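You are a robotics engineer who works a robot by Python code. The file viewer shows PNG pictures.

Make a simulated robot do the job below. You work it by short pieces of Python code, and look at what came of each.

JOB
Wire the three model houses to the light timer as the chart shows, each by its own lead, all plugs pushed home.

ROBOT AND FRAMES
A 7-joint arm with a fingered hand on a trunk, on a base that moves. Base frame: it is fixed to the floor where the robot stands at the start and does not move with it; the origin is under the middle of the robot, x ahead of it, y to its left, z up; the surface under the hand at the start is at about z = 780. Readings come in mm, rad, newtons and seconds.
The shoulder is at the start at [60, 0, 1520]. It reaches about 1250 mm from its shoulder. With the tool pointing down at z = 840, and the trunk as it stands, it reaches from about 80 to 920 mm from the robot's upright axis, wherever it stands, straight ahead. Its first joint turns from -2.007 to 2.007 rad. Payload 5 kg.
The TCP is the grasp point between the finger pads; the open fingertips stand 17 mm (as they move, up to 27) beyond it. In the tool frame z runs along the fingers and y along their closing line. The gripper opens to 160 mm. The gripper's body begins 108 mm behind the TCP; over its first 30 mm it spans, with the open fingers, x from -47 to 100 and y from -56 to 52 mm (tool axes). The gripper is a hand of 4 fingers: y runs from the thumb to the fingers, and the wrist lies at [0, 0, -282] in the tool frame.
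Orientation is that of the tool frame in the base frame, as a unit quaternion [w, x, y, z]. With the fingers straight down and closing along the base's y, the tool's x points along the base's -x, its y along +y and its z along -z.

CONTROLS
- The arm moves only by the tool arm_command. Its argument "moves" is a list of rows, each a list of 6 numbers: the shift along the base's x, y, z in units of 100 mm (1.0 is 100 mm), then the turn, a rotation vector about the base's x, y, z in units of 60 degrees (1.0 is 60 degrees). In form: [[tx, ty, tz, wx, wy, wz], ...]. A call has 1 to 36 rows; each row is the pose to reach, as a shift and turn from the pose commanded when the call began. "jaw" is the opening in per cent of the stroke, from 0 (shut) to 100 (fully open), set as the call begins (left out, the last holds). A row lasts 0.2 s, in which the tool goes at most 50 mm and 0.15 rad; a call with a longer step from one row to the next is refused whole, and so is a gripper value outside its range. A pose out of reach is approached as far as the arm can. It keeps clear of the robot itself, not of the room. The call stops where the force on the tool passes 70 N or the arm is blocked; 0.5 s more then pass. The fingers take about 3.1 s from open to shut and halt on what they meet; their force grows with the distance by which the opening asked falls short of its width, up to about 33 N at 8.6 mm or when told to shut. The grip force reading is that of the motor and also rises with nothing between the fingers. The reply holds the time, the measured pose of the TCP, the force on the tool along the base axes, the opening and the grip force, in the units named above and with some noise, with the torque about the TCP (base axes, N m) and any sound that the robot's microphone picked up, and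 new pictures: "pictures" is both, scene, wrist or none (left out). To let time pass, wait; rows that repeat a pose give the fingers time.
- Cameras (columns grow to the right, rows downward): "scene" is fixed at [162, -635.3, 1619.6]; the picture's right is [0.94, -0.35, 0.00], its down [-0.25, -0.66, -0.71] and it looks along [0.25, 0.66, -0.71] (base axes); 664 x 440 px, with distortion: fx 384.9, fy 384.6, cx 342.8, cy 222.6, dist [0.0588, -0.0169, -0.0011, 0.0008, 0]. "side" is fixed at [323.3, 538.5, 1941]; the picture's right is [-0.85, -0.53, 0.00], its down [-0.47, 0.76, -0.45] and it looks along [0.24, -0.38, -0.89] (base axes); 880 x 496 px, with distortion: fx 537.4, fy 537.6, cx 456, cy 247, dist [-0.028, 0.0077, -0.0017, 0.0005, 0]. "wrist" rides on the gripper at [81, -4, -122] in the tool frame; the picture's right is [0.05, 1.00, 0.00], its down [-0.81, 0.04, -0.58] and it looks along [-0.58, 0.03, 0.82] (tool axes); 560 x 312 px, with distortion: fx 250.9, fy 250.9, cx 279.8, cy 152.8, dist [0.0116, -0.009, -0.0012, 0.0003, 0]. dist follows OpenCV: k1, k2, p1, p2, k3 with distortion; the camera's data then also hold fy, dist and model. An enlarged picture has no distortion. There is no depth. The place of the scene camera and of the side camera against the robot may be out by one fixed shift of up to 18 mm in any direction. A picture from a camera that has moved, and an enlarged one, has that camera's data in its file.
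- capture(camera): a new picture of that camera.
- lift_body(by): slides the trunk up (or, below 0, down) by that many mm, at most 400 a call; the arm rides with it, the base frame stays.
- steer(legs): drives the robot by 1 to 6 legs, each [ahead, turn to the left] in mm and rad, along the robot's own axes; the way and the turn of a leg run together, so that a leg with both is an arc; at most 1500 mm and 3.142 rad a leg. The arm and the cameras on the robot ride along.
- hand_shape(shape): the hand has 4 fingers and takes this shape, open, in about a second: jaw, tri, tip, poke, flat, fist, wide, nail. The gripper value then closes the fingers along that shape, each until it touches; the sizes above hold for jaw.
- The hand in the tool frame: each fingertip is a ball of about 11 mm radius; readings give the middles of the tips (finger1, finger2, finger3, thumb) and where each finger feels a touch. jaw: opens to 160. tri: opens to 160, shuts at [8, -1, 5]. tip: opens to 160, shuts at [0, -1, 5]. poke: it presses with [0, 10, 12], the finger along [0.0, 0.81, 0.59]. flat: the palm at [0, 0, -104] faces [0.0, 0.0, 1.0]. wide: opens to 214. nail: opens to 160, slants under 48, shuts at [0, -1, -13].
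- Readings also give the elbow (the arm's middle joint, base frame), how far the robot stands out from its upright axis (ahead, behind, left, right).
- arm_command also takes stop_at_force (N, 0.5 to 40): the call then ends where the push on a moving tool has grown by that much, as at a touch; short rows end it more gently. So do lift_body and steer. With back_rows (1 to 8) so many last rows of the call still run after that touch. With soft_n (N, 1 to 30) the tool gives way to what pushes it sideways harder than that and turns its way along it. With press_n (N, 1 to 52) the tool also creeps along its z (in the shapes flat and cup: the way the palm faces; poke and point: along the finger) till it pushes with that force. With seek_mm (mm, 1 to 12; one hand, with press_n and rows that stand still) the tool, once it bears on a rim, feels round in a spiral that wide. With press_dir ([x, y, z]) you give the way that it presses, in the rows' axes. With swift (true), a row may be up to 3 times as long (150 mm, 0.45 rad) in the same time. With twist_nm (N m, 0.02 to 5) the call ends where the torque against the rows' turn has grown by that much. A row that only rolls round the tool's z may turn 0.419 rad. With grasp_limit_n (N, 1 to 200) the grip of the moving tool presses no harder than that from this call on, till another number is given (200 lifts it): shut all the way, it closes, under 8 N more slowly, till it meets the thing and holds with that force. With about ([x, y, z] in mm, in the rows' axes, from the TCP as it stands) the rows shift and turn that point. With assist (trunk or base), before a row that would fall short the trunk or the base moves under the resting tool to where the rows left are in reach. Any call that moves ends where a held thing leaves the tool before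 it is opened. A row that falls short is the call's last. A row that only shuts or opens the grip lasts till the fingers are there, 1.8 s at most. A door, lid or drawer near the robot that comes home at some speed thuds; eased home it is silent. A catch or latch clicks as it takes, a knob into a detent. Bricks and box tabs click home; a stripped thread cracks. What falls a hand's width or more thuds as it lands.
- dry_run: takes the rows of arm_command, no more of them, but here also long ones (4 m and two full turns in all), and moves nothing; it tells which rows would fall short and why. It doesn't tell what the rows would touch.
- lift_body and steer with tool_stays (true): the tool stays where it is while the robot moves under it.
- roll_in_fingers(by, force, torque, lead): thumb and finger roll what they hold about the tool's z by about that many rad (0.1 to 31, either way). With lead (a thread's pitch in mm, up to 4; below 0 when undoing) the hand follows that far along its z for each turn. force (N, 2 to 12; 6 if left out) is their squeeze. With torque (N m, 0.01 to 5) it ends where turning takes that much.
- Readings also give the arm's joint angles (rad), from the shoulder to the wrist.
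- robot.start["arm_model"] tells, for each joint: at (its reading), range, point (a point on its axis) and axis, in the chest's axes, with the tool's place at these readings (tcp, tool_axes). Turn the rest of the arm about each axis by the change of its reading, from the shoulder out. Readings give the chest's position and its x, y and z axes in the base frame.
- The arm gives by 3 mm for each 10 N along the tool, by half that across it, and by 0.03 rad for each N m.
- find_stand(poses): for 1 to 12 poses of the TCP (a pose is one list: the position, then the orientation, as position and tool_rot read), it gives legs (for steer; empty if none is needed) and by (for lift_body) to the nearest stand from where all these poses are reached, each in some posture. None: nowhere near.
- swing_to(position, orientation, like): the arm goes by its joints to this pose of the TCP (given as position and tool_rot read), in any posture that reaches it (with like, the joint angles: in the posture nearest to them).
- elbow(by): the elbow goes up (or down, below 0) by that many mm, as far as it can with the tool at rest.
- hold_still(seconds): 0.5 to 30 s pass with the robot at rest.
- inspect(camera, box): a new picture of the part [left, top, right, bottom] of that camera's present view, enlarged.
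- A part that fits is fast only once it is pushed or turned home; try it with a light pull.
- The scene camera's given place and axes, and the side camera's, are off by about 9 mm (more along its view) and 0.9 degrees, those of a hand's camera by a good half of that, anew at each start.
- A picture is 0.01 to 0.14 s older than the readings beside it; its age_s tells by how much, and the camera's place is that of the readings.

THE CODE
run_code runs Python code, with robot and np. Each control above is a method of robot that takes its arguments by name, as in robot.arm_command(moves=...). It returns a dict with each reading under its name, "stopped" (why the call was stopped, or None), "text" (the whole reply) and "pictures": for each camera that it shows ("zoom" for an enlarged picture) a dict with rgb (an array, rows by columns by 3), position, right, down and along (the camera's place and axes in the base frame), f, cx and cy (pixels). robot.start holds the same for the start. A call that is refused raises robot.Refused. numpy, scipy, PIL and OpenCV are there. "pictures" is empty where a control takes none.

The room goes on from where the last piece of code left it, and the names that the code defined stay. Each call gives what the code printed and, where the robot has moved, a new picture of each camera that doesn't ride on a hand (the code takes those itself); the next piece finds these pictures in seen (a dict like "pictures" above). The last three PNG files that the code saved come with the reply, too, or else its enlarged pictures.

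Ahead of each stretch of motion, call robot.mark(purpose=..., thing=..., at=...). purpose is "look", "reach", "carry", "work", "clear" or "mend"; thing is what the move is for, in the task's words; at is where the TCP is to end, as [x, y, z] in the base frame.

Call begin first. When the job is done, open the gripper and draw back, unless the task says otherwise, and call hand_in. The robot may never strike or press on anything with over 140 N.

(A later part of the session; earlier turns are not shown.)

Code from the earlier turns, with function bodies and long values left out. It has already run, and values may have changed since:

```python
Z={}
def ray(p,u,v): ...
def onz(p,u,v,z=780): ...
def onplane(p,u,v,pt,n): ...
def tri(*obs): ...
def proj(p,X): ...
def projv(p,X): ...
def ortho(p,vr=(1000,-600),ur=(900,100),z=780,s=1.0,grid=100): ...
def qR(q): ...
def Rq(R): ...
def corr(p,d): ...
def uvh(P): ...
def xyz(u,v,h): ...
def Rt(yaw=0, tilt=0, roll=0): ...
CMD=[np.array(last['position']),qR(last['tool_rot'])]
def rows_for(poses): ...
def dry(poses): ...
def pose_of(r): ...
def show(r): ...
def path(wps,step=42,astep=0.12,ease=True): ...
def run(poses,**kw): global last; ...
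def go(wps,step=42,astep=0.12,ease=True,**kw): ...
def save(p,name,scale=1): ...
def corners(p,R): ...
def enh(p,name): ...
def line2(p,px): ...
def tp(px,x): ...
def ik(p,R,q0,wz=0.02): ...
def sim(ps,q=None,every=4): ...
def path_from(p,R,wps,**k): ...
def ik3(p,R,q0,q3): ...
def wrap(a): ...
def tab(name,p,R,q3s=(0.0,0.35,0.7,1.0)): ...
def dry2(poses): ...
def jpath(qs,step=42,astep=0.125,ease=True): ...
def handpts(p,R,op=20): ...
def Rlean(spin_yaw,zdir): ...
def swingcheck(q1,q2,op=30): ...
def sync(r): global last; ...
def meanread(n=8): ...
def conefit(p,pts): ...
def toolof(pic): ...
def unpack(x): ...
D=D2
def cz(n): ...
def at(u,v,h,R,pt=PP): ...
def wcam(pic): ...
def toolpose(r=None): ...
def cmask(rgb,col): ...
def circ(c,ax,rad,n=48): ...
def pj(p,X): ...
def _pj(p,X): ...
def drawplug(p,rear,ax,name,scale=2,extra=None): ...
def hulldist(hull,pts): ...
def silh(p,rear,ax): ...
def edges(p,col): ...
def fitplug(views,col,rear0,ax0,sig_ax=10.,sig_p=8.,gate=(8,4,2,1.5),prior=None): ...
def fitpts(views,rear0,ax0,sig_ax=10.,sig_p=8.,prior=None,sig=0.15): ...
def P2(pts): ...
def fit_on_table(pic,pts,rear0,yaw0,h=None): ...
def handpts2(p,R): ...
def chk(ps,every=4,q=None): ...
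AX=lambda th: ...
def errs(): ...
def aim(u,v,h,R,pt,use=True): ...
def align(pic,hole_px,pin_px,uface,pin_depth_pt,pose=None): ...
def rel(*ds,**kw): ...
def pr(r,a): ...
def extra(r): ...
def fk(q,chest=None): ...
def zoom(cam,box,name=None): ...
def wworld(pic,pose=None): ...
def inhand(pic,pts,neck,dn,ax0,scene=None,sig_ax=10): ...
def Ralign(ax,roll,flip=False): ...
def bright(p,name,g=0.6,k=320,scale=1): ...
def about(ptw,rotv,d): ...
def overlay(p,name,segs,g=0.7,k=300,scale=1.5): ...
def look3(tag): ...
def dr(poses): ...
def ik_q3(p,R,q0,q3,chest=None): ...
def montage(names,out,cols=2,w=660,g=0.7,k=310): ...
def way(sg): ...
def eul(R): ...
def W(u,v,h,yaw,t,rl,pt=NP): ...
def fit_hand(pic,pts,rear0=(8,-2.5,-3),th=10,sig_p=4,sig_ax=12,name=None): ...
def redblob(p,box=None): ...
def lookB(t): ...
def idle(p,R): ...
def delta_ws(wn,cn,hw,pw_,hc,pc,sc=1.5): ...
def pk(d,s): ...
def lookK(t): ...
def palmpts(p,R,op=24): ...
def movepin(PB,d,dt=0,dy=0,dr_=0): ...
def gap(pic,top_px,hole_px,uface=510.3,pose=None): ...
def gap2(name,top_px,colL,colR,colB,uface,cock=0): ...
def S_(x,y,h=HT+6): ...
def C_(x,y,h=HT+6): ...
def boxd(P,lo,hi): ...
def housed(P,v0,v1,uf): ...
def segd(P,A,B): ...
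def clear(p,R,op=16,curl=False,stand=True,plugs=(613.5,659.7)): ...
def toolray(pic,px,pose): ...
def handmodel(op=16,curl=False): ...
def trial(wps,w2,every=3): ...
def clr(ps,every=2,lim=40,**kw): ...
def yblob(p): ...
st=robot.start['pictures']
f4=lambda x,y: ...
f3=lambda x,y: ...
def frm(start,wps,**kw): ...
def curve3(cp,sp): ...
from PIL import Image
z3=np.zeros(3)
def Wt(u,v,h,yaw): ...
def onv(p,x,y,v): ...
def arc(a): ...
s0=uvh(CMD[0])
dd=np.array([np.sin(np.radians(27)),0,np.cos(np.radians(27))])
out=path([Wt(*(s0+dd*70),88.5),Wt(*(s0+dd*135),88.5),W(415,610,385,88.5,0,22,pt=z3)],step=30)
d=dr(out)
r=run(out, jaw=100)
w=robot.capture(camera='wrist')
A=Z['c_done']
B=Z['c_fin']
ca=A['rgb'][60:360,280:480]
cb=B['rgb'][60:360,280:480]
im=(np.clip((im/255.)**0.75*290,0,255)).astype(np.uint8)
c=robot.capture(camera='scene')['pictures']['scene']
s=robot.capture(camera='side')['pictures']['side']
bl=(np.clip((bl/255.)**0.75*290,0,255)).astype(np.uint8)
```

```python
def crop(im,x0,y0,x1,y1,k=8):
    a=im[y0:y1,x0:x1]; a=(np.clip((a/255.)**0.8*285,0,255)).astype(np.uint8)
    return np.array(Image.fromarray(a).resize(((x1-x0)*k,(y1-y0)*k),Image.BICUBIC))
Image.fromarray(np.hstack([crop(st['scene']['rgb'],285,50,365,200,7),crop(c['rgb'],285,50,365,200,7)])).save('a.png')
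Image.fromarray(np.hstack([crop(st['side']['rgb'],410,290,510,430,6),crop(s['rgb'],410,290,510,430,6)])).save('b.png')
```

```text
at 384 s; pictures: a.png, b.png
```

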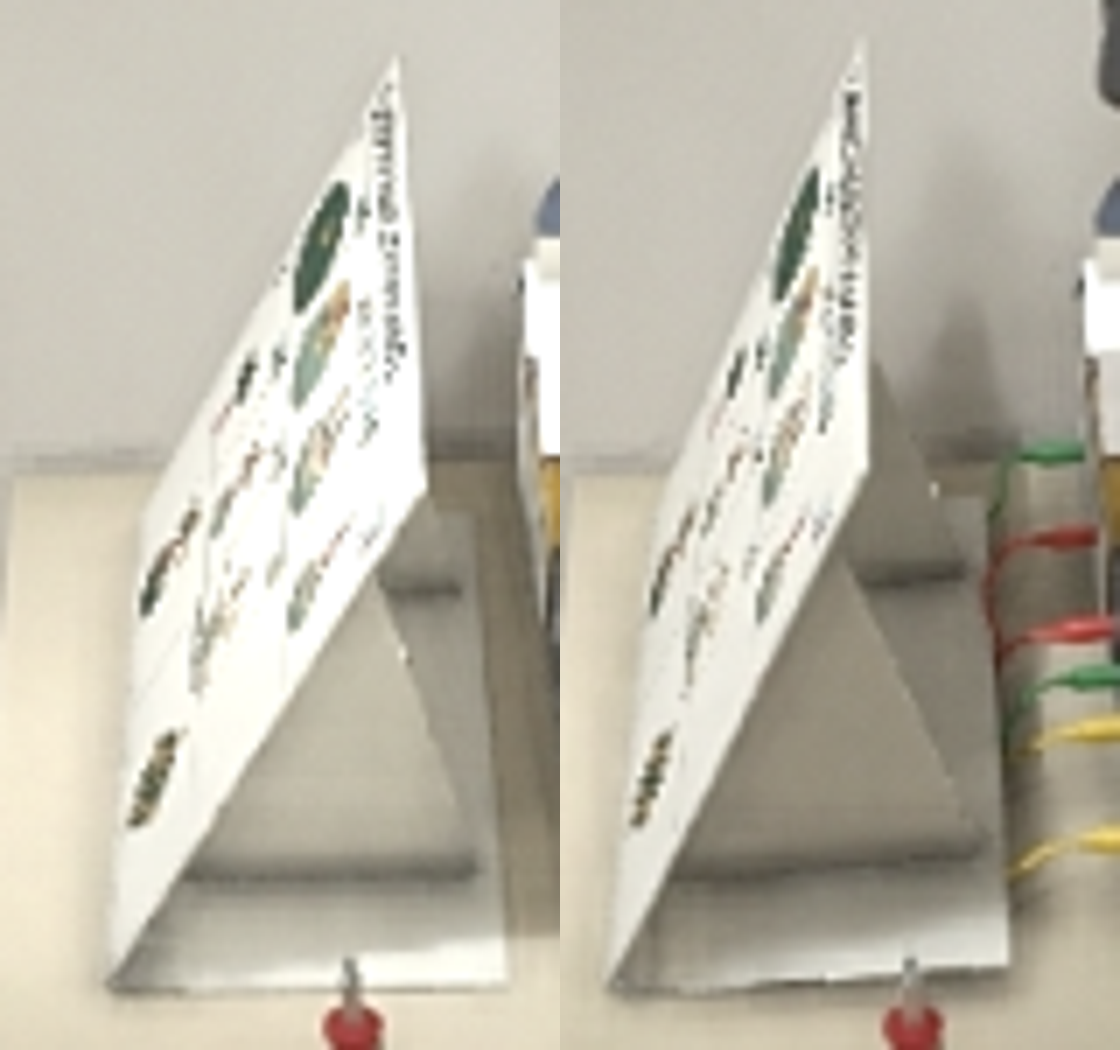

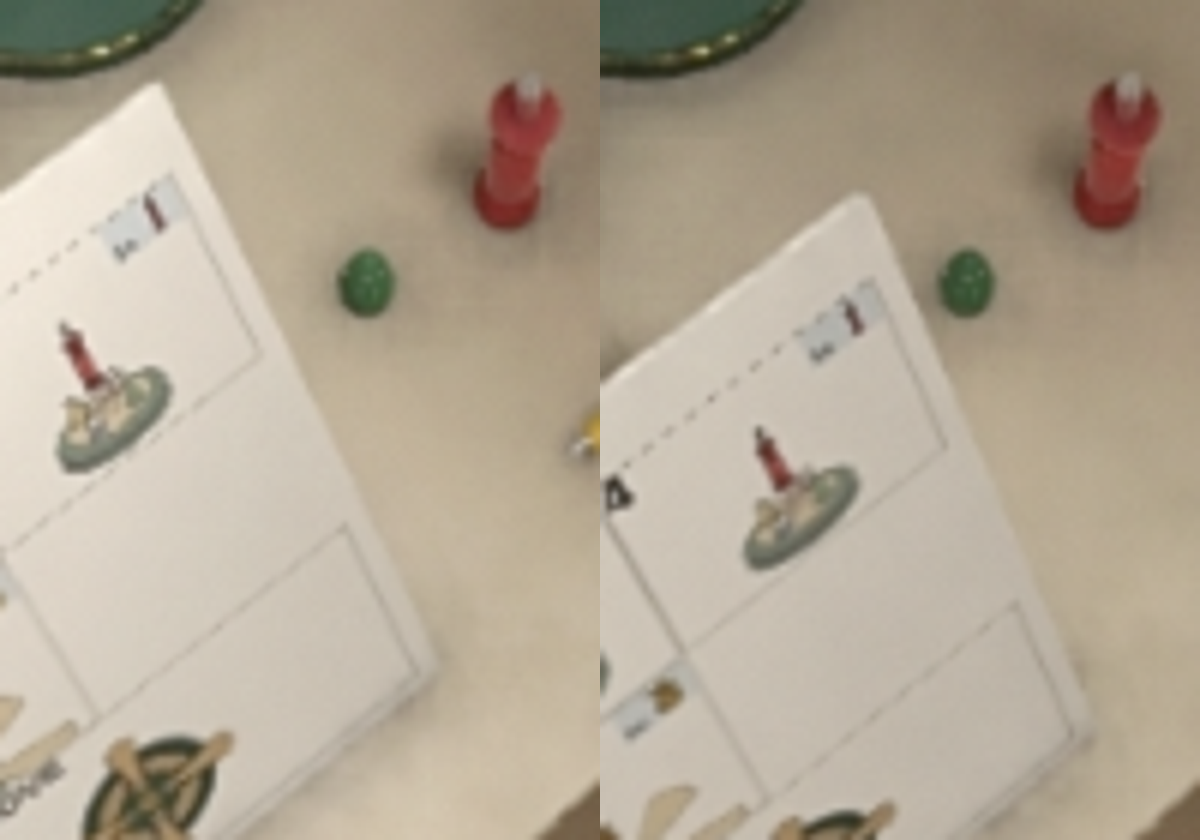

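```python
c0=corr(st['scene'],D['c']); s0_=corr(st['side'],D['s']); c1=corr(c,D['c']); s1=corr(s,D['s'])
def cc(x,y): return (285+(x+.5)/7-.5, 50+(y+.5)/7-.5)
def ss(x,y): return (410+(x+.5)/6-.5, 290+(y+.5)/6-.5)
res={}
for nm,a0,b0,a1,b1 in [('top',(427,490),(160,80),(867-560,466),(860-600,190)),('foot',(106,985),(436,672),(608-560,987),(1094-600,740))]:
    P0=uvh(tri((c0,*cc(*a0)),(s0_,*ss(*b0)))[0]); P1=uvh(tri((c1,*cc(*a1)),(s1,*ss(*b1)))[0])
    print(nm,P0.round(1),P1.round(1),(P1-P0).round(1),np.linalg.norm(P1-P0).round(1))
for nm,a0,a1,v in [('fartop',(396,53),(862-560,37),837),('rear',(508,987),(1010-560,966),411),('farrear',(472,513),(983-560,496),836)]:
    P0=onv(c0,*cc(*a0),v); P1=onv(c1,*cc(*a1),v); print(nm,P0.round(1),P1.round(1),(P1-P0).round(1),np.linalg.norm(P1-P0).round(1))
```

```text
top [423.3 411.1 268.6] [375.6 413.4 280.5] [-47.7   2.3  11.8] 49.2
foot [270.4 422.8   5.3] [241.4 423.3   5.3] [-28.9   0.5  -0.1] 28.9
fartop [439.1 837.  263.2] [391.3 837.  272.9] [-47.8   0.    9.7] 48.8
rear [460.9 411.    1. ] [433.1 411.   16. ] [-27.8   0.   15.1] 31.6
farrear [480.8 836.   -2.6] [452. 836.  10.] [-28.8  -0.   12.6] 31.4
at 384 s; pictures: none, as the robot has not moved
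```

Request:
hand_in()

```text
Handed in.
```

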